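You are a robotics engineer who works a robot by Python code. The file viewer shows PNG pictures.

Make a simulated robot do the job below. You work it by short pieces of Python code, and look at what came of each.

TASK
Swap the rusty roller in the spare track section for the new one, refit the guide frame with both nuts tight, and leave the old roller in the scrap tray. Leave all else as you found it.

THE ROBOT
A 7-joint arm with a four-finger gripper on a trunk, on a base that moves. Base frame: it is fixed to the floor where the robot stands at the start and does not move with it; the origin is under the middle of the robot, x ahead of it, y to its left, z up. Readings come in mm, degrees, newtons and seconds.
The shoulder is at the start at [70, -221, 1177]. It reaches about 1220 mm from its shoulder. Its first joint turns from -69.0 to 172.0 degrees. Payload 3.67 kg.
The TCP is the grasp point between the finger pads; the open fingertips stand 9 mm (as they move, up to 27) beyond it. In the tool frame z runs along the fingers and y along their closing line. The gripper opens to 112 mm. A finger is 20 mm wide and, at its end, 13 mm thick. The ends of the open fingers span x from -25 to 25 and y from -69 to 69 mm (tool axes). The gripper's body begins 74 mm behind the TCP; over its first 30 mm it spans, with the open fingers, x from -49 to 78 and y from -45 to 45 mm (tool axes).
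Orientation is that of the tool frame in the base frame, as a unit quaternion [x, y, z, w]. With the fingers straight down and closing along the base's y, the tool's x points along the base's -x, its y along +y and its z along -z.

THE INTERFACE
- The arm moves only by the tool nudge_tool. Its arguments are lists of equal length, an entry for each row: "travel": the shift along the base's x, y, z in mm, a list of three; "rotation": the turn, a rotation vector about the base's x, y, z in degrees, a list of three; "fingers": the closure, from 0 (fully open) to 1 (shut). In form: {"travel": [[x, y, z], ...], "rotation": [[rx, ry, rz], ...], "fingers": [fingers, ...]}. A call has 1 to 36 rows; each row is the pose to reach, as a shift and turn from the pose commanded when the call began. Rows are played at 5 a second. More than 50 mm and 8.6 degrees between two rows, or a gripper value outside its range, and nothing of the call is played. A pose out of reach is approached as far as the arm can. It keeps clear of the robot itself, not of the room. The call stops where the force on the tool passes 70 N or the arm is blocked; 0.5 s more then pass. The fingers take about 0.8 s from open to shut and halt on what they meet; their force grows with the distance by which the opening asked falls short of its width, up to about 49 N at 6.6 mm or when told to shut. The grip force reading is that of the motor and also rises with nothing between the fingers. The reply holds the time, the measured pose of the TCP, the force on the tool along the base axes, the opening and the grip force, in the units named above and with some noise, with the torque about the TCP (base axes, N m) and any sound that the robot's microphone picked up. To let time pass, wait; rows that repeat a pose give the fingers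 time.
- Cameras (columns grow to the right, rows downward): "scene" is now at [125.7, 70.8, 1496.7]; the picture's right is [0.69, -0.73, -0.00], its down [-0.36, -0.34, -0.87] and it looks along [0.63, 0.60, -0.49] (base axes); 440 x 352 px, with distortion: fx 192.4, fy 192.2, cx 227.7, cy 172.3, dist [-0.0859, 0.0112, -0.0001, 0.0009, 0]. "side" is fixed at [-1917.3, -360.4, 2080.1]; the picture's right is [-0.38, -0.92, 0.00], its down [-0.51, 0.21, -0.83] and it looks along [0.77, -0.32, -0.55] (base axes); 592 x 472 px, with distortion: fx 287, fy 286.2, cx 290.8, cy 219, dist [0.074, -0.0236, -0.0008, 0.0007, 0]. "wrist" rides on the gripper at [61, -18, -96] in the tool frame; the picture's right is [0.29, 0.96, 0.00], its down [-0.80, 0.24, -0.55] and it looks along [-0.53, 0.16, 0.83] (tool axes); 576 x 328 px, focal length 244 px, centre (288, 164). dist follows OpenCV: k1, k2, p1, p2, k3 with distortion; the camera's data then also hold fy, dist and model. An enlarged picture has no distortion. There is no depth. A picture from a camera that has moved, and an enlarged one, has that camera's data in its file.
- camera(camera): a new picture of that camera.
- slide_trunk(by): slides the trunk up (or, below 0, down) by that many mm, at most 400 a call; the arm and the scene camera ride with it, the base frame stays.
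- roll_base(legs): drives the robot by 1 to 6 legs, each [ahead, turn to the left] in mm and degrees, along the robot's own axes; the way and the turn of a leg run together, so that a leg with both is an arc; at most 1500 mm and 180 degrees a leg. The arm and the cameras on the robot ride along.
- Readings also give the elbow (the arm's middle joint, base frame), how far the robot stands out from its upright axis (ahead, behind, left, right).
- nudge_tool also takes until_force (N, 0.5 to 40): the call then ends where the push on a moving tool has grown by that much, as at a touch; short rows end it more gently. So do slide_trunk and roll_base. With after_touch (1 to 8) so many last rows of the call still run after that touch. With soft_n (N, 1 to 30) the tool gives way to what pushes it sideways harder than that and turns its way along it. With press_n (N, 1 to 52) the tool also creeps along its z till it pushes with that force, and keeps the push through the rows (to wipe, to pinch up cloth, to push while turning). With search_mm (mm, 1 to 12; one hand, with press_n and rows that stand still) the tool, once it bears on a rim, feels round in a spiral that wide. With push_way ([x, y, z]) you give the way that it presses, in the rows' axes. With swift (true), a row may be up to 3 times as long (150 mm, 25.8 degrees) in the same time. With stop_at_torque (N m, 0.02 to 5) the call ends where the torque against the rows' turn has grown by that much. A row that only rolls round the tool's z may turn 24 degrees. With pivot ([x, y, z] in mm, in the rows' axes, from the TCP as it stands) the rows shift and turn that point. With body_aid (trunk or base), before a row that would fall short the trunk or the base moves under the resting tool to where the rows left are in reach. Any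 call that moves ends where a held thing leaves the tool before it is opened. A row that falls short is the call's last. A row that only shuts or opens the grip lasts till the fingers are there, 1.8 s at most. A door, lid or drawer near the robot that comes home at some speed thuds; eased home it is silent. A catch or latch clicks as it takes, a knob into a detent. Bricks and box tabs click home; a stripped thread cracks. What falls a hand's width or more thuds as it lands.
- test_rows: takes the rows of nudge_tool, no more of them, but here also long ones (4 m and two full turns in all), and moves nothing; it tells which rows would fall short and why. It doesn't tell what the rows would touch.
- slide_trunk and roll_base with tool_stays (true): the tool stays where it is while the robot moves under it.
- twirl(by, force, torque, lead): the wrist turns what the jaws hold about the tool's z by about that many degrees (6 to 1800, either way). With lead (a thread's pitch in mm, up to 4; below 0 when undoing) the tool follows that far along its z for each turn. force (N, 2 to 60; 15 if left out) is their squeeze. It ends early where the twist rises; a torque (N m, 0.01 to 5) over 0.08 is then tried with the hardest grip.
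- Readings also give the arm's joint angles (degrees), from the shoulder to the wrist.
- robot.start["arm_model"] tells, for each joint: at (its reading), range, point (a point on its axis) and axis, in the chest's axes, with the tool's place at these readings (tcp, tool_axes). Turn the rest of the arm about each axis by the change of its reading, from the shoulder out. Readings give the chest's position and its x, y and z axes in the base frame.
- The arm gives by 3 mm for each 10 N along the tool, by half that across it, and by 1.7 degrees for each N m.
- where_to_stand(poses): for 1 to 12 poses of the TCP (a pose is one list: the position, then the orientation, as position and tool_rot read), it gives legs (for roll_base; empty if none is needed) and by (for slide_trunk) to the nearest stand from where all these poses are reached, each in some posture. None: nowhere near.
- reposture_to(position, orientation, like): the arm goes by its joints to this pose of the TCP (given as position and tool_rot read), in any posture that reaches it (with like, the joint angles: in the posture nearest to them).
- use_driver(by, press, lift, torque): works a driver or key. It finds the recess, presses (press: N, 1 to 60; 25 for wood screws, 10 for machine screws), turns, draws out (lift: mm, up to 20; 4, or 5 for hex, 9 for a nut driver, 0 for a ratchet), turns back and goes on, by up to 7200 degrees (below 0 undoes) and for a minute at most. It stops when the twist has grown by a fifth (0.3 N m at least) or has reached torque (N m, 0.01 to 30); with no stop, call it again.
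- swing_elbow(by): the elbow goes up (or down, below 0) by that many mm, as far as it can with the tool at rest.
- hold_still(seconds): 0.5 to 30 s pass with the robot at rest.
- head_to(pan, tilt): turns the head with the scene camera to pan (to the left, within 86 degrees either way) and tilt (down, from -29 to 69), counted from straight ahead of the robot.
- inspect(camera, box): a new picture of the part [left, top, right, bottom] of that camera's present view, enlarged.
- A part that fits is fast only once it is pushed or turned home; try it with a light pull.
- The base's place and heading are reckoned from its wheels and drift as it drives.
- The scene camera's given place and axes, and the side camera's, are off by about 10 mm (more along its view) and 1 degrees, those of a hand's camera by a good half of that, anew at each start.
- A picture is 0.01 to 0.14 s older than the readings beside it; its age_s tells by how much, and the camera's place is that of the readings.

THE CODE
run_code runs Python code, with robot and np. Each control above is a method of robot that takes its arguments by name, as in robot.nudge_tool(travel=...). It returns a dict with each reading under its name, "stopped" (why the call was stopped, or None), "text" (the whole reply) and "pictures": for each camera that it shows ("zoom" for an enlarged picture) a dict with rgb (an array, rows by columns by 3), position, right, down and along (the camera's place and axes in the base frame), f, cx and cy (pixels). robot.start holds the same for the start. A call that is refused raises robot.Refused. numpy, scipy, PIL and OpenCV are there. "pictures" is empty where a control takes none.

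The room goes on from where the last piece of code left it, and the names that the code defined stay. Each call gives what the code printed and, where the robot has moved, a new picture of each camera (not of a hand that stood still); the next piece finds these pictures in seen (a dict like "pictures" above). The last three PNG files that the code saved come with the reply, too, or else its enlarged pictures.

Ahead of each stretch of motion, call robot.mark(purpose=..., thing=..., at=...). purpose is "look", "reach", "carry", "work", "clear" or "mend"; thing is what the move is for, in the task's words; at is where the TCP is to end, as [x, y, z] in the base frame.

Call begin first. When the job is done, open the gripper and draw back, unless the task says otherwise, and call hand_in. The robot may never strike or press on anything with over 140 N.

Request:
begin()

```text
The code runs in /workdir/runs/start0.
t: 0.0
position: [558.8, 91.5, 1109.1]
tool_rot: [-0.001, 1.0, 0.0, 0.0]
force: [0.2, -0.8, -0.6]
wrist_torque: [0.04, 0.0, 0.0]
finger_gap: 112.0
grasp_force: 0.1
joint angles: [132.2, 17.3, 63.8, 114.9, 124.6, 66.0, -99.5]
elbow: [457.8, -345.9, 1501.9]
trunk travel left (down, up): [-625.0, 215.0]
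robot x, y, heading: [0.1, -3.7, 0.0]
stands out: [611.0, 280.0, 300.0, 428.0]
chest position: [0.6, -0.3, 1177.6]
chest axes: [[1.0, 0.0, -0.0002], [0.0, 1.0, 0.0002], [0.0002, -0.0002, 1.0]]
head pan, tilt: [43.3, 29.6]
at 0 s; pictures: scene, wrist, side
```

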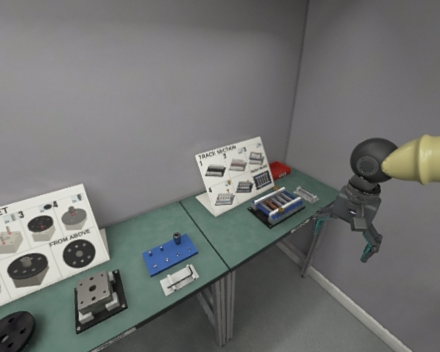

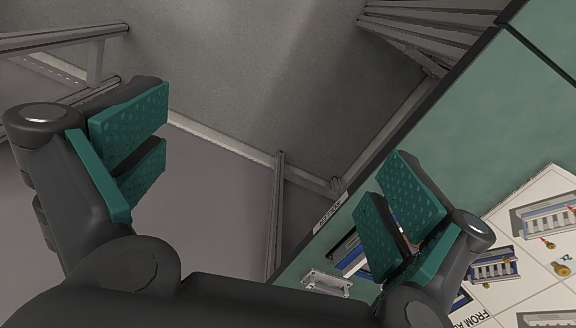

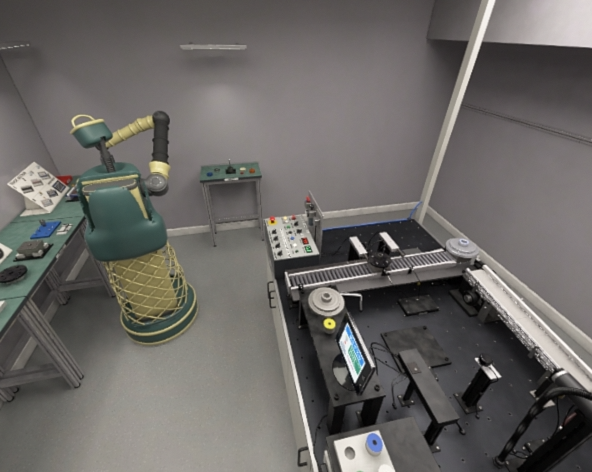

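```python
import pprint
print({k:v for k,v in robot.start.items() if k not in ('pictures',)})
from PIL import Image
def save(p,name):
    Image.fromarray(p['rgb']).save(name)
r=robot.inspect(camera='scene',box=[185,125,285,225]); save(r['pictures']['zoom'],'a.png'); print(r['text'])
r=robot.inspect(camera='scene',box=[240,155,330,235]); save(r['pictures']['zoom'],'b.png')
r=robot.inspect(camera='scene',box=[125,220,225,300]); save(r['pictures']['zoom'],'c.png')
```

```text
{'stopped': None, 'text': 't: 0.0\nposition: [558.8, 91.5, 1109.1]\ntool_rot: [-0.001, 1.0, 0.0, 0.0]\nforce: [0.2, -0.8, -0.6]\nwrist_torque: [0.04, 0.0, 0.0]\nfinger_gap: 112.0\ngrasp_force: 0.1\njoint angles: [132.2, 17.3, 63.8, 114.9, 124.6, 66.0, -99.5]\nelbow: [457.8, -345.9, 1501.9]\ntrunk travel left (down, up): [-625.0, 215.0]\nrobot x, y, heading: [0.1, -3.7, 0.0]\nstands out: [611.0, 280.0, 300.0, 428.0]\nchest position: [0.6, -0.3, 1177.6]\nchest axes: [[1.0, 0.0, -0.0002], [0.0, 1.0, 0.0002], [0.0002, -0.0002, 1.0]]\nhead pan, tilt: [43.3, 29.6]', 't': 0.0, 'position': [558.8, 91.5, 1109.1], 'tool_rot': [-0.001, 1.0, 0.0, 0.0], 'force': [0.2, -0.8, -0.6], 'wrist_torque': [0.04, 0.0, 0.0], 'finger_gap': 112.0, 'grasp_force': 0.1, 'joint angles': [132.2, 17.3, 63.8, 114.9, 124.6, 66.0, -99.5], 'elbow': [457.8, -345.9, 1501.9], 'trunk travel left (down, up)': [-625.0, 215.0], 'robot x, y, heading': [0.1, -3.7, 0.0], 'stands out': [611.0, 280.0, 300.0, 428.0], 'chest position': [0.6, -0.3, 1177.6], 'chest axes': [[1.0, 0.0, -0.0002], [0.0, 1.0, 0.0002], [0.0002, -0.0002, 1.0]], 'head pan, tilt': [43.3, 29.6], 'arm_model': {'at': [132.2, 17.28, 63.79, 114.9, 124.59, 66.04, -99.46], 'range': [[-66.0, 170.0], [-23.0, 147.0], [-147.0, 147.0], [2.0, 144.0], [-164.0, 164.0], [-115.0, 115.0], [-172.0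, 172.0]], 'point': [[69.8, -135.9, 0.1], [69.8, -221.2, 0.1], [180.1, -267.5, 100.2], [455.6, -344.3, 328.4], [509.8, -202.4, 285.2], [558.9, 92.0, 153.1], [558.9, 92.1, 98.1]], 'axis': [[0.0, -1.0, 0.0002], [0.6719, -0.0002, -0.7407], [0.7072, -0.2969, 0.6416], [-0.5056, 0.4219, 0.7526], [0.1504, 0.902, -0.4046], [-0.9864, 0.1643, -0.0004], [0.0007, 0.0016, -1.0]], 'slides': [False, False, False, False, False, False, False], 'tcp': [559.0, 92.4, -68.4], 'tool_axes': [[-1.0, 0.0, -0.0007], [0.0, 1.0, 0.0016], [0.0007, 0.0016, -1.0]]}}
3.46 times; it has an f, cx and cy of its own
at 0 s; pictures: a.png, b.png, c.png
```

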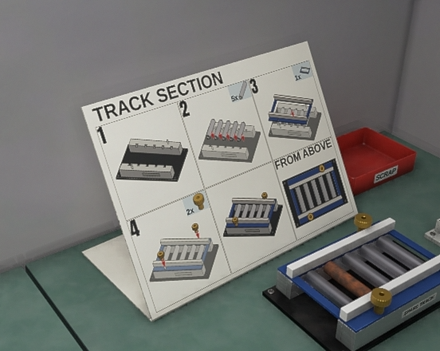

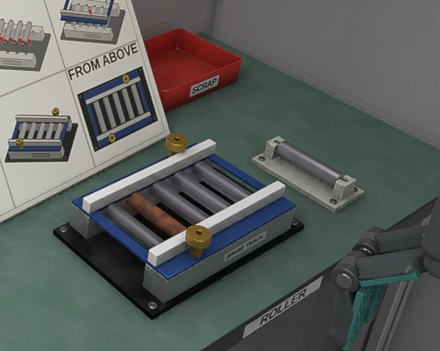

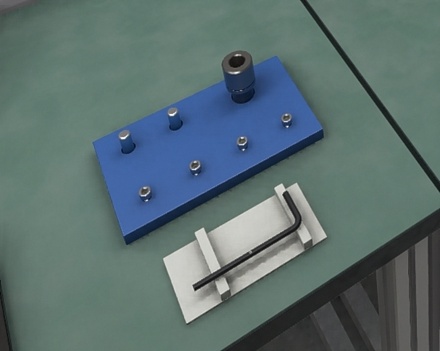

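```python
Z={}
r=robot.inspect(camera='scene',box=[245,178,310,230]); Z['track']=r['pictures']['zoom']; save(Z['track'],'a.png'); print({k:v for k,v in Z['track'].items() if k!='rgb'})
r=robot.inspect(camera='scene',box=[205,135,280,195]); save(r['pictures']['zoom'],'b.png')
r=robot.inspect(camera='side',box=[0,150,110,260]); Z['side']=r['pictures']['zoom']; save(Z['side'],'c.png');print({k:v for k,v in Z['side'].items() if k!='rgb'})
for k,p in robot.start['pictures'].items(): print(k,{a:b for a,b in p.items() if a!='rgb'})
```

```text
{'position': array([ 125.7,   70.8, 1496.7]), 'right': array([ 6.858e-01, -7.278e-01, -3.000e-04]), 'down': array([-0.3599, -0.3388, -0.8693]), 'along': array([ 0.6326,  0.5962, -0.4943]), 'f': 1261.8, 'cx': -112.9, 'cy': -37.2, 'age_s': 0.022}
{'position': array([-1917.3,  -360.4,  2080.1]), 'right': array([-0.3822, -0.9241,  0.    ]), 'down': array([-0.5106,  0.2112, -0.8335]), 'along': array([ 0.7702, -0.3186, -0.5525]), 'f': 1270.5, 'cx': 1300.6, 'cy': 297.9, 'age_s': 0.039}
scene {'position': array([ 125.7,   70.8, 1496.7]), 'right': array([ 6.858e-01, -7.278e-01, -3.000e-04]), 'down': array([-0.3599, -0.3388, -0.8693]), 'along': array([ 0.6326,  0.5962, -0.4943]), 'f': 192.4, 'cx': 227.7, 'cy': 172.3, 'fy': 192.2, 'dist': array([-0.0859,  0.0112, -0.0001,  0.0009,  0.    ]), 'model': 'radial', 'age_s': 0.022}
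wrist {'position': array([ 498.5,   73.1, 1206.5]), 'right': array([-0.2876,  0.9577,  0.0018]), 'down': array([0.7966, 0.2381, 0.5557]), 'along': array([ 0.5317,  0.1613, -0.8314]), 'f': 244.2, 'cx': 288.0, 'cy': 164.0, 'age_s': 0.044}
side {'position': array([-1917.3,  -360.4,  2080.1]), 'right': array([-0.3822, -0.9241,  0.    ]), 'down': array([-0.5106,  0.2112, -0.8335]), 'along': array([ 0.7702, -0.3186, -0.5525]), 'f': 287.0, 'cx': 290.8, 'cy': 219.0, 'fy': 286.2, 'dist': array([ 0.074 , -0.0236, -0.0008,  0.0007,  0.    ]), 'model': 'radial', 'age_s': 0.039}
at 0 s; pictures: a.png, b.png, c.png
```

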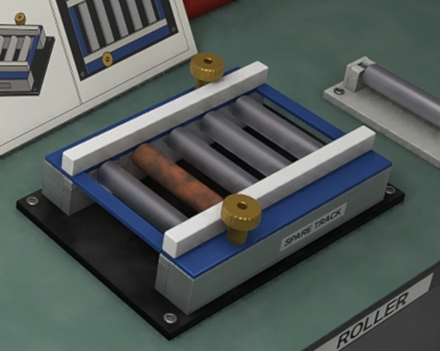

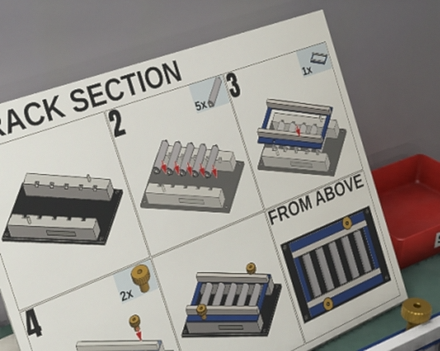

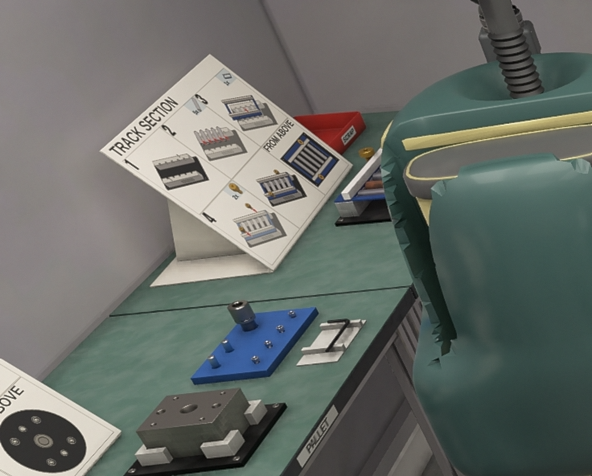

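```python
import cv2
from scipy.spatial.transform import Rotation as Rot
def ray(p,u,v):
    if 'dist' in p and p.get('dist') is not None:
        K=np.array([[p['f'],0,p['cx']],[0,p.get('fy',p['f']),p['cy']],[0,0,1.]])
        x,y=cv2.undistortPoints(np.array([[[u,v]]],float),K,np.array(p['dist'],float))[0,0]
    else:
        x,y=(u-p['cx'])/p['f'],(v-p['cy'])/p['f']
    d=np.array(p['along'])+x*np.array(p['right'])+y*np.array(p['down'])
    return np.array(p['position'],float),d/np.linalg.norm(d)
def onz(p,u,v,z):
    o,d=ray(p,u,v); return o+d*(z-o[2])/d[2]
def tri(*obs):
    A=np.zeros((3,3));b=np.zeros(3);R=[]
    for p,u,v in obs:
        o,d=ray(p,u,v);M=np.eye(3)-np.outer(d,d);A+=M;b+=M@o;R.append((o,M))
    X=np.linalg.solve(A,b)
    return X,[round(float(np.linalg.norm(M@(X-o))),1) for o,M in R]
def proj(p,X):
    d=np.array(X,float)-p['position'];z=d@p['along'];x=d@p['right']/z;y=d@p['down']/z
    if p.get('dist') is not None:
        k1,k2,p1,p2,k3=p['dist'];r2=x*x+y*y;s=1+k1*r2+k2*r2*r2+k3*r2**3
        x,y=x*s+2*p1*x*y+p2*(r2+2*x*x),y*s+p1*(r2+2*y*y)+2*p2*x*y
    return np.array([p['f']*x+p['cx'],p.get('fy',p['f'])*y+p['cy']])
np.set_printoptions(precision=1,suppress=True)
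S0=robot.start['pictures']['scene']
print('nut far',tri((Z['track'],207,65),(Z['side'],368,152)))
print('seam front',tri((S0,230,269),(Z['side'],412,286)))
print('plate corner',tri((Z['track'],17,203),(Z['side'],335,221)))
print('seam back',tri((S0,180,202),(Z['side'],110,316)))
for z in (840,860,880):
  print(z,[onz(Z['track'],*q,z) for q in [(17,203),(170,335),(405,195)]], onz(S0,230,269,z),onz(S0,180,202,z),onz(S0,337,191,z),onz(S0,80,352,z))
```

```text
nut far (array([984. , 506.1, 879.2]), [12.6, 12.6])
seam front (array([442.2, 367.7, 844.1]), [9.7, 9.7])
plate corner (array([762.6, 539.8, 840.9]), [12.4, 12.4])
seam back (array([560.2, 852. , 827.4]), [6.7, 6.7])
840 [array([757.4, 525.4, 840. ]), array([720.7, 362.1, 840. ]), array([976.5, 306.8, 840. ])] [443.5 359.  840. ] [548.2 827.3 840. ] [1251.7  225.8  840. ] [-38.3 474.1 840. ]
860 [array([738.2, 511.6, 860. ]), array([702.5, 353.3, 860. ]), array([950.6, 299.6, 860. ])] [433.8 350.2 860. ] [535.4 804.3 860. ] [1217.4  221.1  860. ] [-33.3 461.8 860. ]
880 [array([718.9, 497.7, 880. ]), array([684.4, 344.4, 880. ]), array([924.7, 292.4, 880. ])] [424.1 341.4 880. ] [522.5 781.3 880. ] [1183.1  216.4  880. ] [-28.3 449.5 880. ]
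at 0 s; pictures: none, as the robot has not moved
```

```python
print('wall foot',onz(S0,305,275,0),onz(S0,350,310,0),onz(S0,400,350,0))
SD=robot.start['pictures']['side']
print('side wall foot',onz(SD,170,237,0),onz(SD,250,228,0),onz(SD,330,217,0))
print('small table legs',onz(SD,214,246,0),onz(SD,262,239,0))
print('machine',onz(SD,268,290,0),onz(SD,298,470,0))
print('bench legs',onz(S0,228,340,0),onz(S0,305,277,0))
for nm,q in dict(newroller=(305,194),tray=(281,169),cardL=(215,216),cardR=(275,190)).items(): print(nm,onz(S0,*q,845))
print('card top',tri((S0,193,156),(Z['side'],100,150)),tri((S0,260,137),(Z['side'],210,55)))
def quat(yaw):  # fingers down, yaw=0: closing along base y
    return (Rot.from_euler('z',yaw,degrees=True)*Rot.from_quat([0,1,0,0])).as_quat()
poses=[[860,420,870,*quat(-13)],[1100,330,870,*quat(77)],[1200,570,900,*quat(77)],[790,350,1000,*quat(77)],[980,480,900,*quat(77)]]
r=robot.where_to_stand(poses=[list(map(float,p)) for p in poses]);print(r['text'])
r=robot.inspect(camera='scene',box=[280,170,345,222]); save(r['pictures']['zoom'],'a.png'); Z['new']=r['pictures']['zoom']
r=robot.inspect(camera='side',box=[40,90,300,360]); save(r['pictures']['zoom'],'b.png')
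```

```text
wall foot [1226.4  230.4    0. ] [1180.7 -144.8    0. ] [1131.5 -471.7    0. ]
side wall foot [1171.2  -88.     0. ] [  988.6 -1010.1     0. ] [  828.4 -2057.7     0. ]
small table legs [ 800.  -534.2    0. ] [  715.1 -1079.7     0. ]
machine [ -67.9 -890.5    0. ] [-1370.7  -628.9     0. ]
bench legs [465.4 390.1   0. ] [1209.5  222.5    0. ]
newroller [1081.1  357.   845. ]
tray [1254.   613.6  845. ]
cardL [600.5 604.2 845. ]
cardR [997.2 507.2 845. ]
card top (array([ 624.4,  771. , 1107.9]), [0.0, 0.0]) (array([1181. ,  764.9, 1062.8]), [1.3, 1.3])
legs: [[0.0, 7.1], [604.7, 0.0], [0.0, 22.9]]
by: 0.0
at 0 s; pictures: scene, wrist, side, a.png, b.png
```

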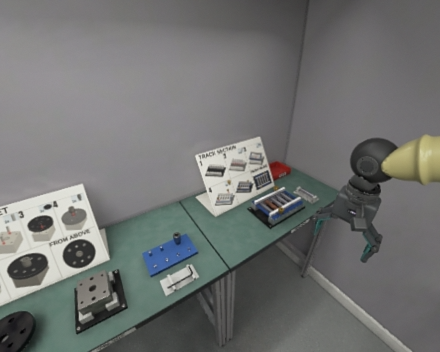

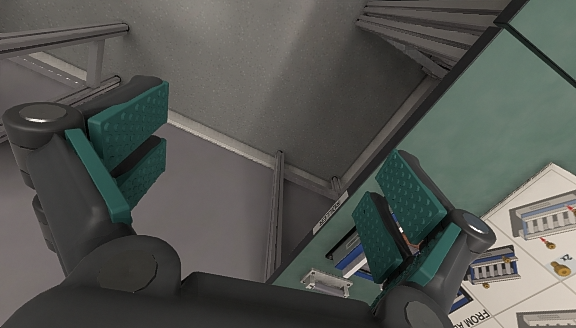

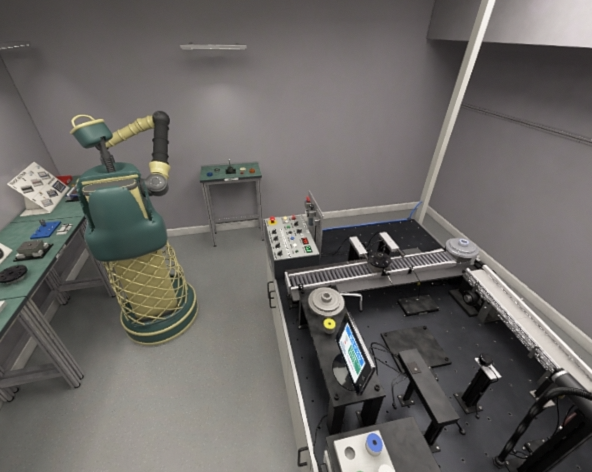

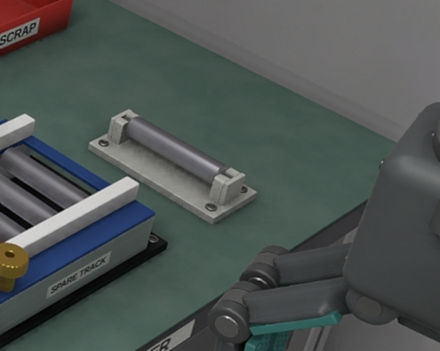

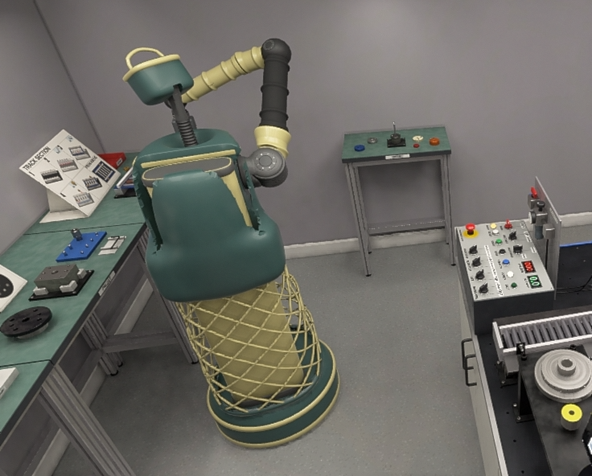

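```python
W0=robot.start['pictures']['wrist']
r=robot.inspect(camera='wrist',box=[260,170,460,328]); Z['w']=r['pictures']['zoom']; save(Z['w'],'a.png')
r=robot.inspect(camera='wrist',box=[430,0,576,100]); Z['w2']=r['pictures']['zoom']; save(Z['w2'],'b.png')
r=robot.inspect(camera='scene',box=[200,215,290,290]); Z['s2']=r['pictures']['zoom']; save(Z['s2'],'c.png')
```

```text
at 0 s; pictures: a.png, b.png, c.png
```

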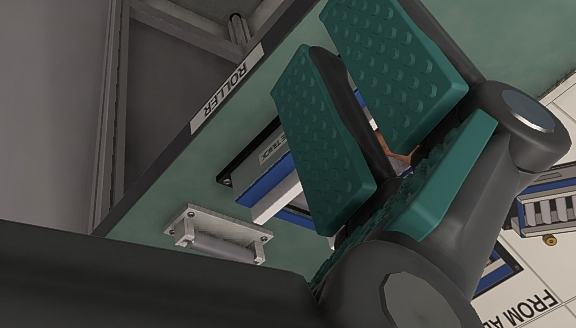

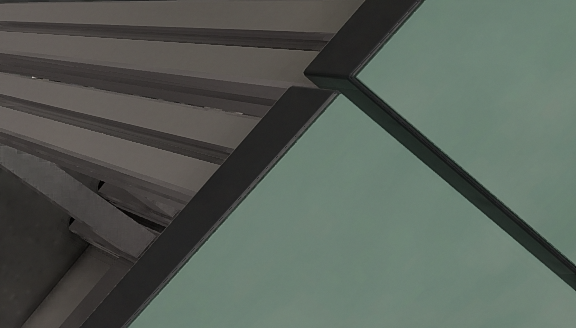

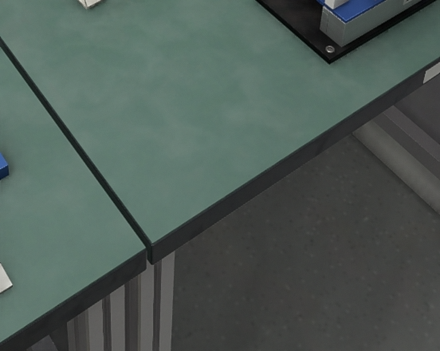

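```python
print(tri((Z['s2'],152,247),(Z['w2'],340,92)))
print(tri((Z['track'],405,195),(Z['w'],217,178)))
print(tri((Z['new'],257,194),(Z['w'],163,232)),tri((Z['new'],213,219),(Z['w'],188,204)))
for z in (830,845):
  a=onz(Z['w'],105,236,z);b=onz(Z['w2'],340,92,z);print(a,b,np.degrees(np.arctan2(*(a-b)[1::-1])))
  a=onz(Z['s2'],424,59,z);b=onz(Z['s2'],152,247,z);print(a,b,np.degrees(np.arctan2(*(a-b)[1::-1])))
AM=robot.start['arm_model']
def fk(q):
    # chest frame
    R=np.eye(3);t=np.zeros(3);pts=[]
    for i in range(7):
        p=np.array(AM['point'][i]);a=np.array(AM['axis'][i]);a=a/np.linalg.norm(a)
        pts.append(R@p+t)
        Ri=Rot.from_rotvec(a*np.radians(q[i]-AM['at'][i])).as_matrix()
        t=R@(p-Ri@p)+t;R=R@Ri
    return R@np.array(AM['tcp'])+t,R@np.array(AM['tool_axes']).T,pts
from scipy.optimize import least_squares
LO=np.array(AM['range'])[:,0];HI=np.array(AM['range'])[:,1]
def ik(P,Rm,q0):
    def f(q):
        p,R,_=fk(q)
        return np.r_[p-P,300*Rot.from_matrix(R@Rm.T).as_rotvec(),0.02*(q-q0)]
    s=least_squares(f,np.clip(q0,LO+.1,HI-.1),bounds=(LO,HI));return s.x,np.linalg.norm(s.fun[:6])
def Rz(a): return Rot.from_euler('z',a,degrees=True).as_matrix()
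RD=np.diag([-1.,1,-1])
def check(bx,by,h,zc=1177):
    for nm,P,yaw in [('nut1',(800,370,900),79),('nut2',(960,480,900),79),('new',(1081,357,870),79),('tray',(1200,590,900),60),('frame',(620,450,860),79)]:
        Pc=Rz(-h)@(np.array(P)-[bx,by,zc]);q,e=ik(Pc,Rz(yaw-h)@RD,np.array(AM['at']))
        el=Rz(h)@fk(q)[2][3]+[bx,by,zc]
        print(nm,q,round(e,1),'elbow',el)
check(480,-12,64);print();check(480,-12,79)
```

```text
(array([444.7, 358.6, 836.1]), [0.6, 0.6])
(array([944.3, 298.2, 859.4]), [4.4, 4.4])
(array([1061. ,  272.7,  858.6]), [3.1, 3.1]) (array([1009.9,  287.7,  851.8]), [4.3, 4.3])
[1132.2  217.7  830. ] [443.6 362.6 830. ] -11.884347807122056
[799.6 295.4 830. ] [448.  361.8 830. ] -10.701513771603182
[1107.   211.9  845. ] [445.8 351.1 845. ] -11.884347807122053
[784.4 290.3 845. ] [440.8 355.3 845. ] -10.70151377160319
nut1 [ 124.    36.9   44.   137.8   92.2   54.9 -105.8] 0.0 elbow [1134.9  160.2 1396.4]
nut2 [ 122.    43.3   42.2  117.   101.4   58.8 -134.2] 0.0 elbow [1167.1  119.3 1364. ]
new [ 128.4   63.2   32.3  121.3   93.2   62.7 -146.1] 0.0 elbow [1213.5  -51.  1309.9]
tray [ 112.2   43.2   46.3   81.6  111.8   66.  -148.5] 0.0 elbow [1177.4  145.2 1304.2]
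frame [116.6  10.6  52.8 126.9  94.9  49.9 -89.3] 0.0 elbow [ 976.8  348.3 1388.4]

nut1 [ 132.3   55.3   32.1  144.    88.2   59.8 -102.9] 7.6 elbow [1167.3  181.5 1364.5]
nut2 [ 131.5   66.8   33.8  124.5   93.4   67.6 -130.6] 0.0 elbow [1207.4  109.  1302.9]
new [ 113.9   96.3   56.5  127.1   82.1   83.9 -148. ] 0.0 elbow [1218. -101. 1148.]
tray [ 123.5   65.1   37.4   90.3  104.3   69.  -144.8] 0.0 elbow [1205.4  137.3 1285.2]
frame [117.6  26.5  47.2 134.6  88.5  52.3 -80.9] 0.0 elbow [ 997.6  401.2 1376.2]
at 0 s; pictures: none, as the robot has not moved
```

```python
r=robot.inspect(camera='scene',box=[262,150,317,194]); Z['tray']=r['pictures']['zoom']; save(Z['tray'],'a.png')
def check(bx,by,h,zc=1177):
    print('stand',bx,by,h)
    for nm,P,yaw in [('nut1',(790,360,910),79),('nut2',(930,470,910),79),('new',(1060,340,870),79),('tray',(1170,580,900),60),('frame',(620,450,860),79)]:
        Pc=Rz(-h)@(np.array(P)-[bx,by,zc]);q,e=ik(Pc,Rz(yaw-h)@RD,np.array(AM['at']))
        el=Rz(h)@fk(q)[2][3]+[bx,by,zc]
        print('  ',nm,q,round(e,1),'elbow',el,'u',round(el[0]*.98-el[1]*.2))
check(420,10,35);check(400,15,45);check(350,25,55);check(450,0,25)
```

```text
stand 420 10 35
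   nut1 [ 118.6   14.5   56.6  125.1  101.3   54.6 -125.3] 0.0 elbow [1037.1   49.6 1404.1] u 1006
   nut2 [ 112.6   14.4   57.3  102.2  108.4   60.8 -147.4] 0.0 elbow [1053.8   62.5 1355.9] u 1020
   new [ 112.9   29.9   49.6  106.   103.6   58.4 -159. ] 0.0 elbow [1097.1  -73.  1336.1] u 1090
   tray [ 101.1    7.1   58.4   57.9  116.6   71.5 -161.8] 0.0 elbow [1044.3  135.9 1258.5] u 996
   frame [ 115.1   -8.4   61.1  116.5  101.5   51.1 -109.7] 0.0 elbow [ 926.7  226.  1377.4] u 863
stand 400 15 45
   nut1 [ 121.1   26.4   50.6  130.    98.4   54.7 -122.9] 0.0 elbow [1049.6   60.1 1404.4] u 1017
   nut2 [ 115.5   27.    51.9  107.6  106.4   60.  -145.6] 0.0 elbow [1065.4   69.8 1362.4] u 1030
   new [ 117.3   43.1   43.2  110.2  101.2   58.6 -158.2] 0.0 elbow [1101.9  -72.6 1335.9] u 1094
   tray [ 103.9   21.5   55.    65.9  115.4   69.4 -159.3] 0.0 elbow [1063.9  136.4 1275.5] u 1015
   frame [ 115.5    2.5   56.5  121.9   98.2   50.5 -105.3] 0.0 elbow [ 938.8  252.1 1383.1] u 870
stand 350 25 55
   nut1 [ 125.8   43.    41.9  133.6   95.3   57.4 -125.9] 0.0 elbow [1040.9   38.6 1387.4] u 1012
   nut2 [ 119.9   42.4   45.   110.8  104.    61.2 -147.9] 0.0 elbow [1049.7   60.9 1355.2] u 1016
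   new [ 123.7   59.4   36.2  110.9   98.1   62.3 -162.4] 0.0 elbow [1073.4  -88.8 1309.9] u 1070
   tray [ 106.4   36.    51.1   68.7  114.4   69.  -161.5] 0.0 elbow [1047.1  142.  1279.2] u 998
   frame [ 116.7   17.6   50.2  127.9   93.8   50.9 -104.2] 0.0 elbow [ 942.6  257.8 1382.8] u 872
stand 450 0 25
   nut1 [ 117.1    2.2   62.3  120.1  103.7   55.  -127.3] 0.0 elbow [1028.7   39.2 1399.7] u 1000
   nut2 [ 110.9    1.4   61.9   96.8  110.1   61.9 -149. ] 0.0 elbow [1044.7   55.  1346.9] u 1013
   new [ 110.    16.7   55.   101.8  105.4   59.  -159.3] 0.0 elbow [1095.8  -76.2 1330.8] u 1089
   tray [  99.    -7.9   60.6   49.   117.7   73.8 -164.4] 0.0 elbow [1022.8  137.  1239.1] u 975
   frame [ 115.4  -19.8   65.8  110.9  104.6   52.1 -113.7] 0.0 elbow [ 916.1  202.2 1369.1] u 857
at 0 s; pictures: a.png
```

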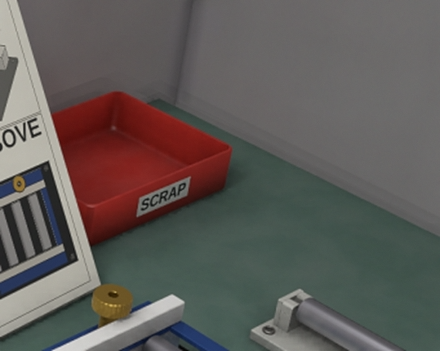

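```python
for q in [(226,187),(90,245),(112,128),(150,100)]: print(onz(Z['tray'],*q,836))
robot.mark(purpose='reach',thing='spare track section',at=[726,467,1109])
r=robot.roll_base(legs=[[250,-15],[160,60]]);print(r['text'])
r=robot.head_to(pan=-3,tilt=50);print(r['text'])
```

```text
[1257.9  538.7  836. ]
[1092.   574.8  836. ]
[1287.3  670.8  836. ]
[1364.8  674.6  836. ]
t: 4.8
position: [738.8, 461.3, 1107.7]
tool_rot: [-0.374, 0.927, 0.001, 0.0]
force: [0.1, -0.3, -1.0]
wrist_torque: [0.0, -0.01, 0.05]
finger_gap: 112.0
grasp_force: 0.1
joint angles: [132.1, 17.3, 63.8, 114.9, 124.5, 66.1, -99.4]
elbow: [964.9, 74.0, 1505.7]
trunk travel left (down, up): [-625.0, 215.0]
robot x, y, heading: [397.7, 2.0, 44.1]
stands out: [611.0, 280.0, 300.0, 428.0]
chest position: [400.0, 6.2, 1176.9]
chest axes: [[0.7194, 0.6946, -0.0005], [-0.6946, 0.7194, -0.0001], [0.0003, 0.0004, 1.0]]
head pan, tilt: [43.3, 29.6]
t: 6.3
position: [737.8, 459.9, 1108.3]
tool_rot: [-0.374, 0.927, 0.001, 0.0]
force: [-0.6, 0.2, 0.2]
wrist_torque: [0.0, -0.01, -0.07]
finger_gap: 112.0
grasp_force: 0.1
joint angles: [132.1, 17.3, 63.8, 114.9, 124.5, 66.1, -99.4]
elbow: [964.9, 74.0, 1505.7]
trunk travel left (down, up): [-625.0, 215.0]
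robot x, y, heading: [397.6, 1.9, 44.1]
stands out: [611.0, 280.0, 300.0, 428.0]
chest position: [399.6, 5.2, 1176.1]
chest axes: [[0.7197, 0.6943, -0.0002], [-0.6943, 0.7197, 0.0003], [0.0003, -0.0001, 1.0]]
head pan, tilt: [-2.9, 50.0]
at 6 s; pictures: scene, wrist, side
```

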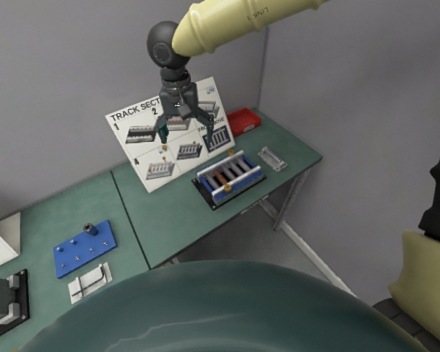

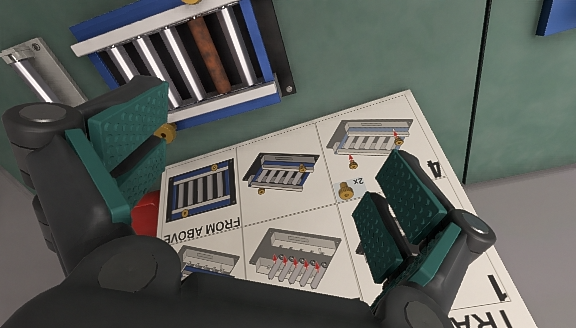

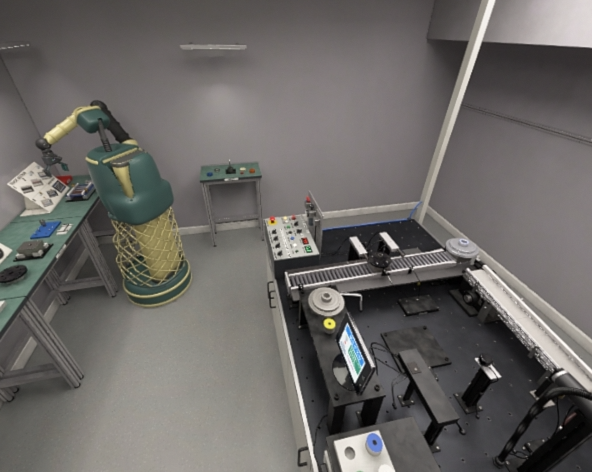

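```python
S1=seen['scene'];W1=seen['wrist']
def zoom(cam,box,name,file=None,up=2):
    r=robot.inspect(camera=cam,box=box);p=r['pictures']['zoom'];
    if up!=1:
        p=dict(p);p['rgb']=cv2.resize(p['rgb'],None,fx=up,fy=up,interpolation=cv2.INTER_CUBIC)
        p['f']=p['f']*up;p['cx']=(p['cx']+.5)*up-.5;p['cy']=(p['cy']+.5)*up-.5
    Z[name]=p
    if file: save(p,file)
    return p
zoom('scene',[190,145,272,213],'s1t','a.png')
zoom('wrist',[60,0,310,150],'w1t','b.png')
zoom('scene',[222,100,302,175],'s1n','c.png')
for k in ('s1t','w1t'): print({a:b for a,b in Z[k].items() if a!='rgb'})
```

```text
{'position': array([ 501. ,   97.1, 1462.4]), 'right': array([ 0.7, -0.8, -0. ]), 'down': array([-0.6, -0.5, -0.6]), 'along': array([ 0.5,  0.4, -0.8]), 'f': 1967.8, 'cx': 406.1, 'cy': 281.9, 'age_s': 0.024}
{'position': array([ 706.8,  403.8, 1205.6]), 'right': array([-0.9,  0.5,  0. ]), 'down': array([0.4, 0.7, 0.6]), 'along': array([ 0.3,  0.5, -0.8]), 'f': 1068.0, 'cx': 1026.9, 'cy': 717.7, 'age_s': 0.046}
at 6 s; pictures: a.png, b.png, c.png
```

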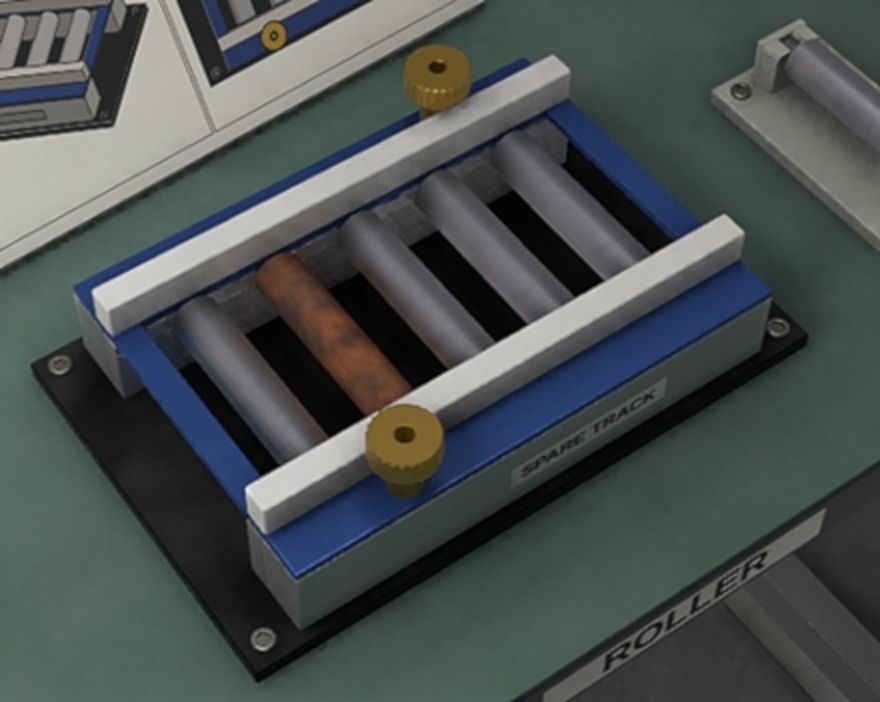

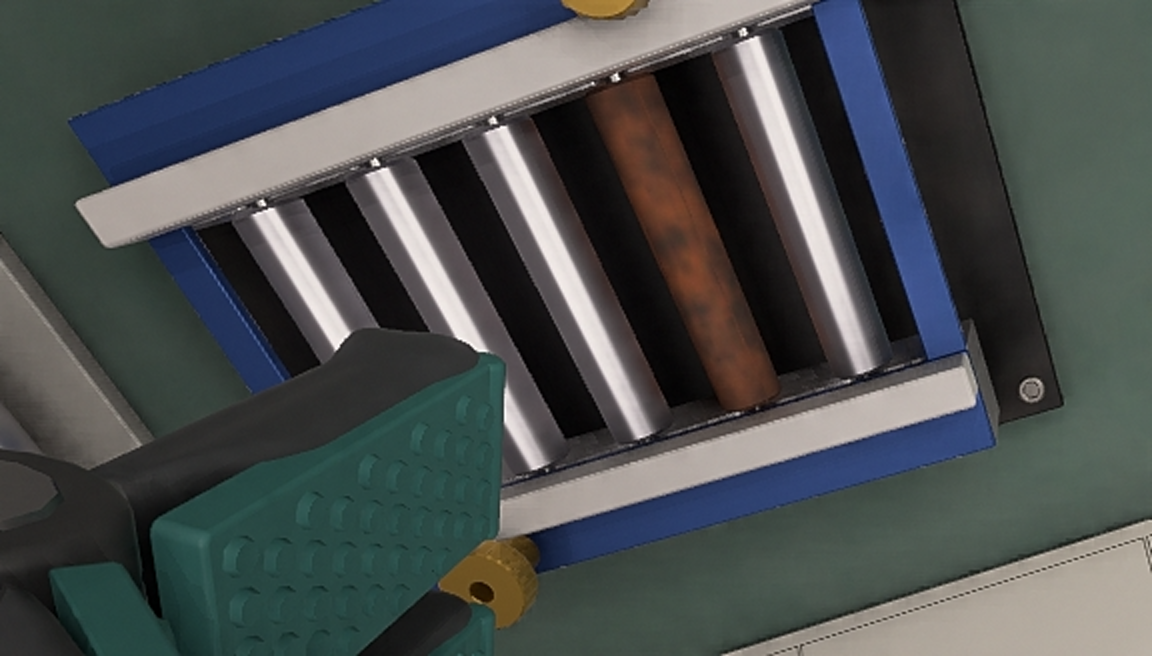

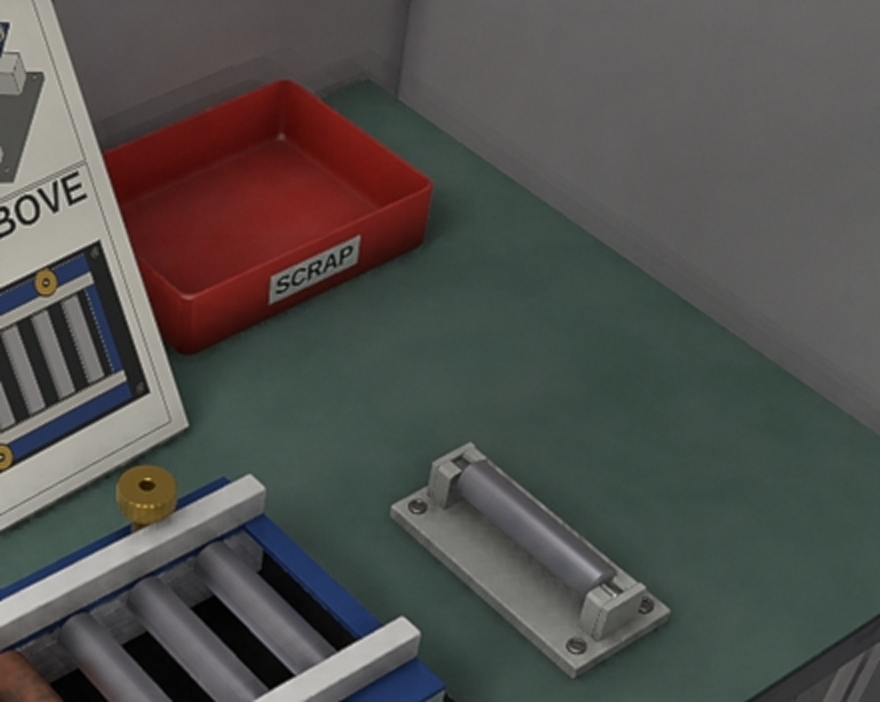

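```python
s,w=Z['s1t'],Z['w1t']
F={'nutF':((437,66),(482,591)),'screwFL':((59,365),(1031,389)),'plateFL':((32,365),(1063,405)),'blueFL':((74,288),(995,444)),'blueNR':((773,291),(68,121)),
'railN_Rf':((727,214),(106,248)),'railN_Rn':((745,233),(75,203)),'railF_Lf':((93,291),(976,405)),'railF_Ln':((108,310),(966,366))}
T={}
for k,(a,b) in F.items():
    T[k],e=tri((s,*a),(w,*b));print(k,T[k],e)
zb=T['blueFL'][2]/2+T['blueNR'][2]/2
c=[onz(s,*q,zb) for q in [(74,288),(296,574),(773,291),(527,58)]]
print(c);
for i in range(4):
    d=c[(i+1)%4]-c[i];print(np.linalg.norm(d),np.degrees(np.arctan2(d[1],d[0])))
print('nutN',onz(s,404,434,T['nutF'][2]),'dia',np.linalg.norm(onz(s,366,436,T['nutF'][2])-onz(s,444,436,T['nutF'][2])))
```

```text
nutF [917.5 449.2 932.8] [6.4, 6.4]
screwFL [753.5 489.6 879.1] [0.5, 0.5]
plateFL [747.9 499.4 876.3] [0.8, 0.8]
blueFL [765.4 488.6 913.9] [1.1, 1.1]
blueNR [941.7 303.4 891. ] [6.2, 6.2]
railN_Rf [948.8 331.7 906.9] [6.5, 6.5]
railN_Rn [945.4 321.1 907.3] [6.2, 6.2]
railF_Lf [762.  473.  927.4] [1.4, 1.4]
railF_Ln [759.4 463.  927.1] [1.7, 1.7]
[array([771.9, 496.2, 902.4]), array([736. , 350.1, 902.4]), array([940.6, 300.1, 902.4]), array([977.8, 446.6, 902.4])]
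150.3671918674669 -103.78021168179265
210.5611516104862 -13.74241834238496
151.17965741775902 75.74481565508223
211.81645934995404 166.47572313468137
nutN [785.8 346.2 932.8] dia 25.70114203594417
at 6 s; pictures: none, as the robot has not moved
```

```python
np.set_printoptions(precision=2,suppress=True)
ST={}
def upd(r):
    ST['r']=r;ST['p']=np.array(r['position'],float);ST['R']=Rot.from_quat(r['tool_rot']);return r
def yaw_of(R):
    M=R.as_matrix();return np.degrees(np.arctan2(-M[1,0],-M[0,0]))
def Ry(yaw): return Rot.from_matrix(Rz(yaw)@RD)
def show(r):
    R=Rot.from_quat(r['tool_rot'])
    print('t',r['t'],'pos',r['position'],'yaw %.1f'%yaw_of(R),'zaxis',np.round(R.as_matrix()[:,2],3).tolist(),'F',r['force'],'T',r['wrist_torque'],'gap',r['finger_gap'],'gf',r['grasp_force'],'\n  q',r['joint angles'],'elbow',r['elbow'],'stopped',r['stopped'])
    known=('t:','position','tool_rot','force:','wrist_torque','finger_gap','grasp_force','joint angles','elbow','trunk travel','robot x','stands out','chest','head pan')
    for l in r['text'].split('\n'):
        if not l.startswith(known): print('  >',l)
upd(r if 'position' in r else robot.start)
FING=[0.0]
def plan(pts,R1=None,f1=None,step=35,rstep=7.5,ease=True,fspan=(0,1),rspan=(0,1),smooth=25,n=None):
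    p0=ST['p'];R0=ST['R']
    P=np.vstack([p0]+[np.array(p,float) for p in pts])
    # round the corners
    Q=[P[0]]
    for i in range(1,len(P)-1):
        a=P[i-1]-P[i];b=P[i+1]-P[i];d=min(smooth,np.linalg.norm(a)/2,np.linalg.norm(b)/2)
        A=P[i]+a/np.linalg.norm(a)*d;B=P[i]+b/np.linalg.norm(b)*d
        for t in np.linspace(0,1,9): Q.append((1-t)**2*A+2*t*(1-t)*P[i]+t*t*B)
    Q.append(P[-1]);Q=np.array(Q)
    L=np.r_[0,np.cumsum(np.linalg.norm(np.diff(Q,axis=0),axis=1)+1e-9)]
    rv=np.zeros(3) if R1 is None else (R1*R0.inv()).as_rotvec(degrees=True)
    k=1.3 if ease else 1
    if n is None: n=int(max(2,np.ceil(k*L[-1]/step),np.ceil(k*np.linalg.norm(rv)/rstep/(rspan[1]-rspan[0]))))
    t=np.arange(1,n+1)/n
    s=(0.4*t+0.6*(3*t*t-2*t**3)) if ease else t
    tr=np.array([np.interp(s*L[-1],L,Q[:,j]) for j in range(3)]).T-p0
    sr=np.clip((s-rspan[0])/(rspan[1]-rspan[0]),0,1)
    f0=FING[0];f1=f0 if f1 is None else f1
    sf=np.clip((s-fspan[0])/(fspan[1]-fspan[0]),0,1)
    return dict(travel=tr.round(2).tolist(),rotation=(sr[:,None]*rv).round(3).tolist(),fingers=(f0+(f1-f0)*sf).round(4).tolist())
def run(rows,**kw):
    r=robot.nudge_tool(**rows,**kw);FING[0]=rows['fingers'][-1];upd(r);show(r);return r
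VIEWS={}
def keep(name):
    p=robot.camera(camera='wrist')['pictures']['wrist'];p=dict(p);p['tp']=ST['p'].copy();p['tR']=ST['R'];VIEWS[name]=p;return p
r0=robot.camera(camera='wrist');print(r0.keys())
```

```text
dict_keys(['stopped', 'text', 'taken', 'pictures'])
at 6 s; pictures: none, as the robot has not moved
```

```python
ST['p']=np.array([737.8, 459.9, 1108.3]);ST['R']=Rot.from_quat([-0.374, 0.927, 0.001, 0.0])
keep('v1');
def wz(name,box,file=None,up=2):
    p=zoom('wrist',box,name,file,up);p['tp']=ST['p'].copy();p['tR']=ST['R'];return p
Z['w1t']['tp']=ST['p'].copy();Z['w1t']['tR']=ST['R']
wz('w1n',[0,20,150,150],'a.png')
wz('w1f',[340,130,520,310],'b.png')
wz('w1g',[0,60,200,240],'c.png')
rows=plan([[785,365,1040]],Ry(-13.5))
print(robot.test_rows(**rows)['text'])
robot.mark(purpose='reach',thing='near nut',at=[785,365,1040])
r=run(rows);keep('v2')
```

```text
every row is in reach
t 8.7 pos [784.3, 365.4, 1039.4] yaw -13.4 zaxis [0.001, 0.006, -1.0] F [-0.2, -0.3, 0.0] T [0.01, 0.01, -0.01] gap 112.0 gf 0.0 
  q [141.2, 19.9, 46.4, 127.5, 124.2, 50.2, -46.7] elbow [946.5, 15.6, 1550.1] stopped None
  > joints allow a turn about the tool's z of: [250.0, -140.0]
at 9 s; pictures: scene, wrist, side, a.png, b.png, c.png
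```

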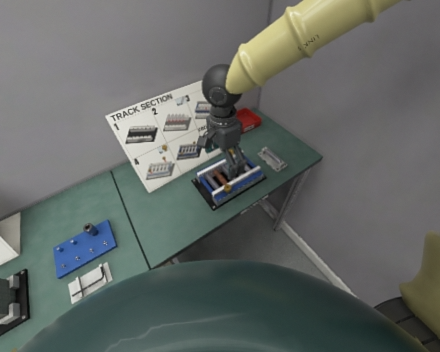

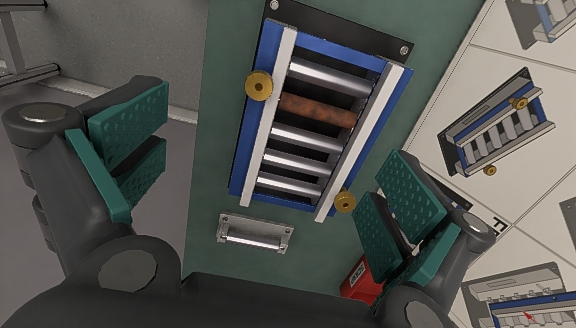

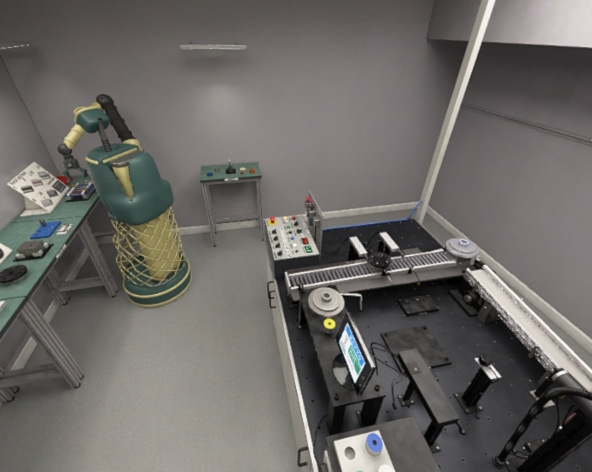

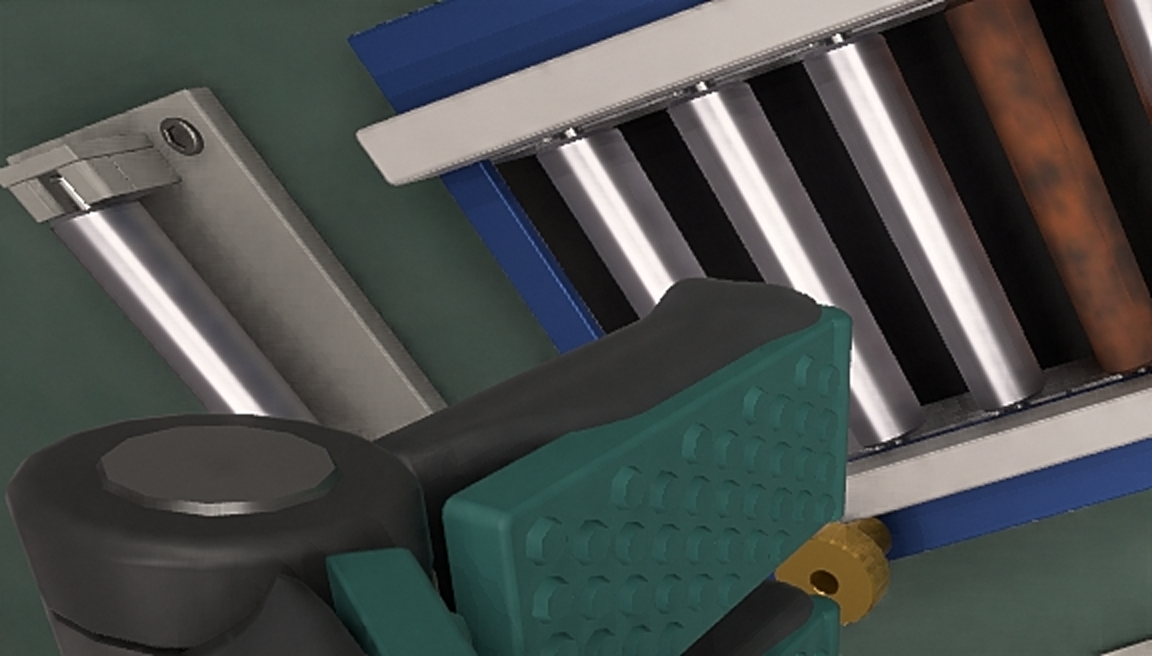

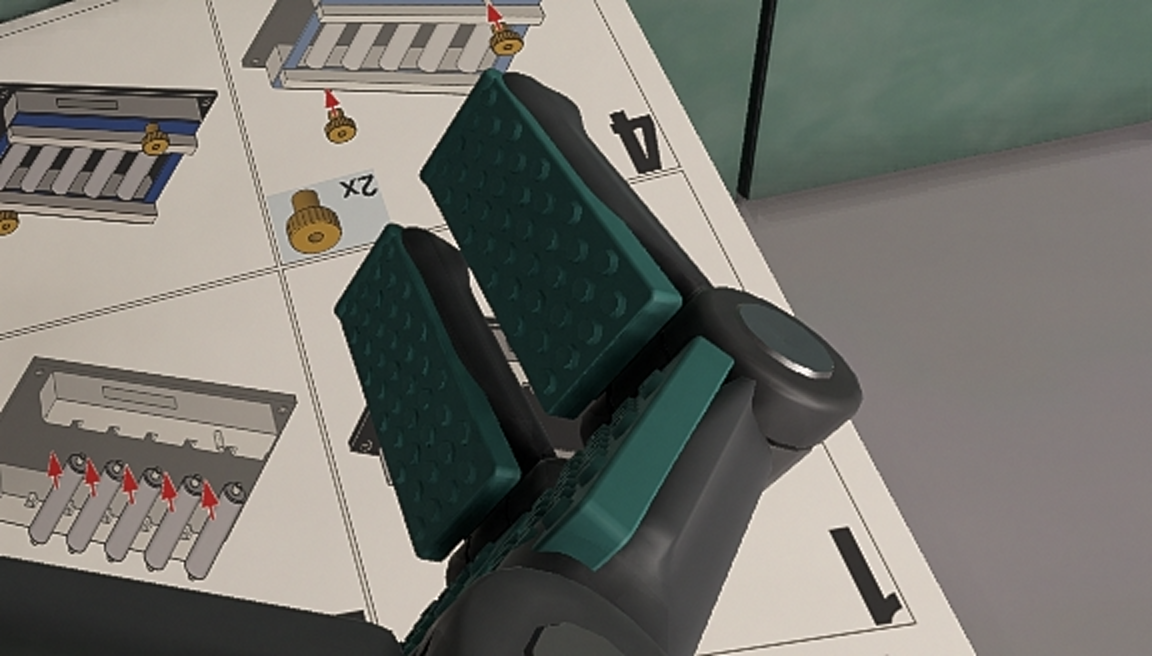

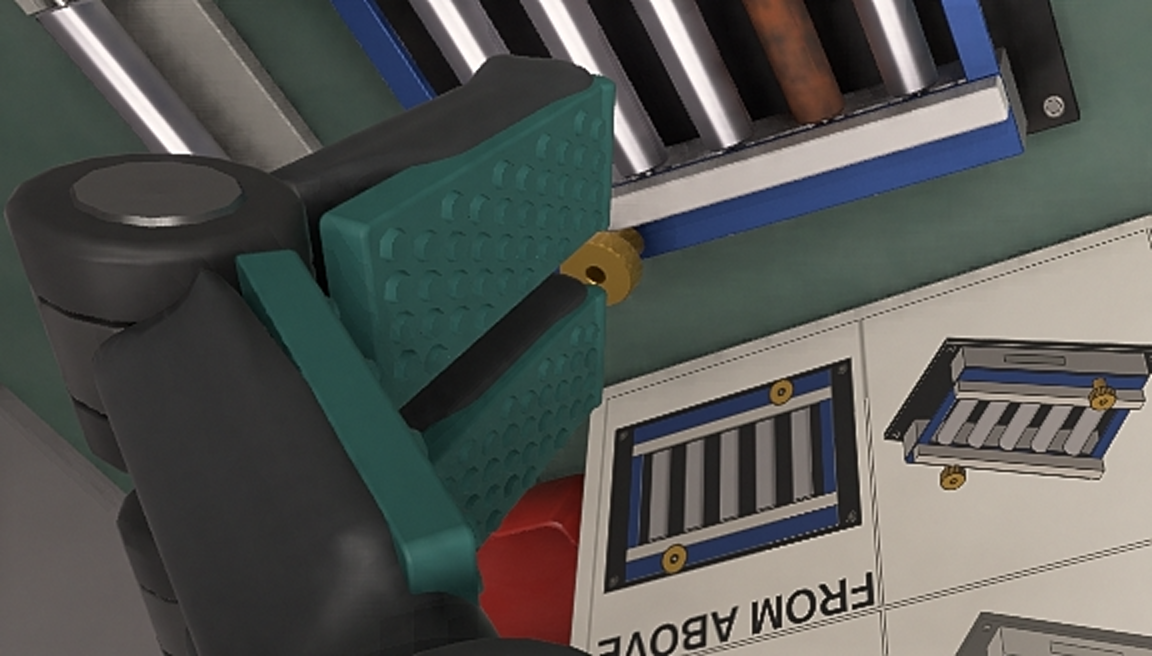

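```python
wz('w2a',[230,0,420,130],'a.png')
wz('w2b',[205,130,385,265],'b.png')
zoom('scene',[185,115,275,205],'s2t','c.png');
```

```text
at 9 s; pictures: a.png, b.png, c.png
```

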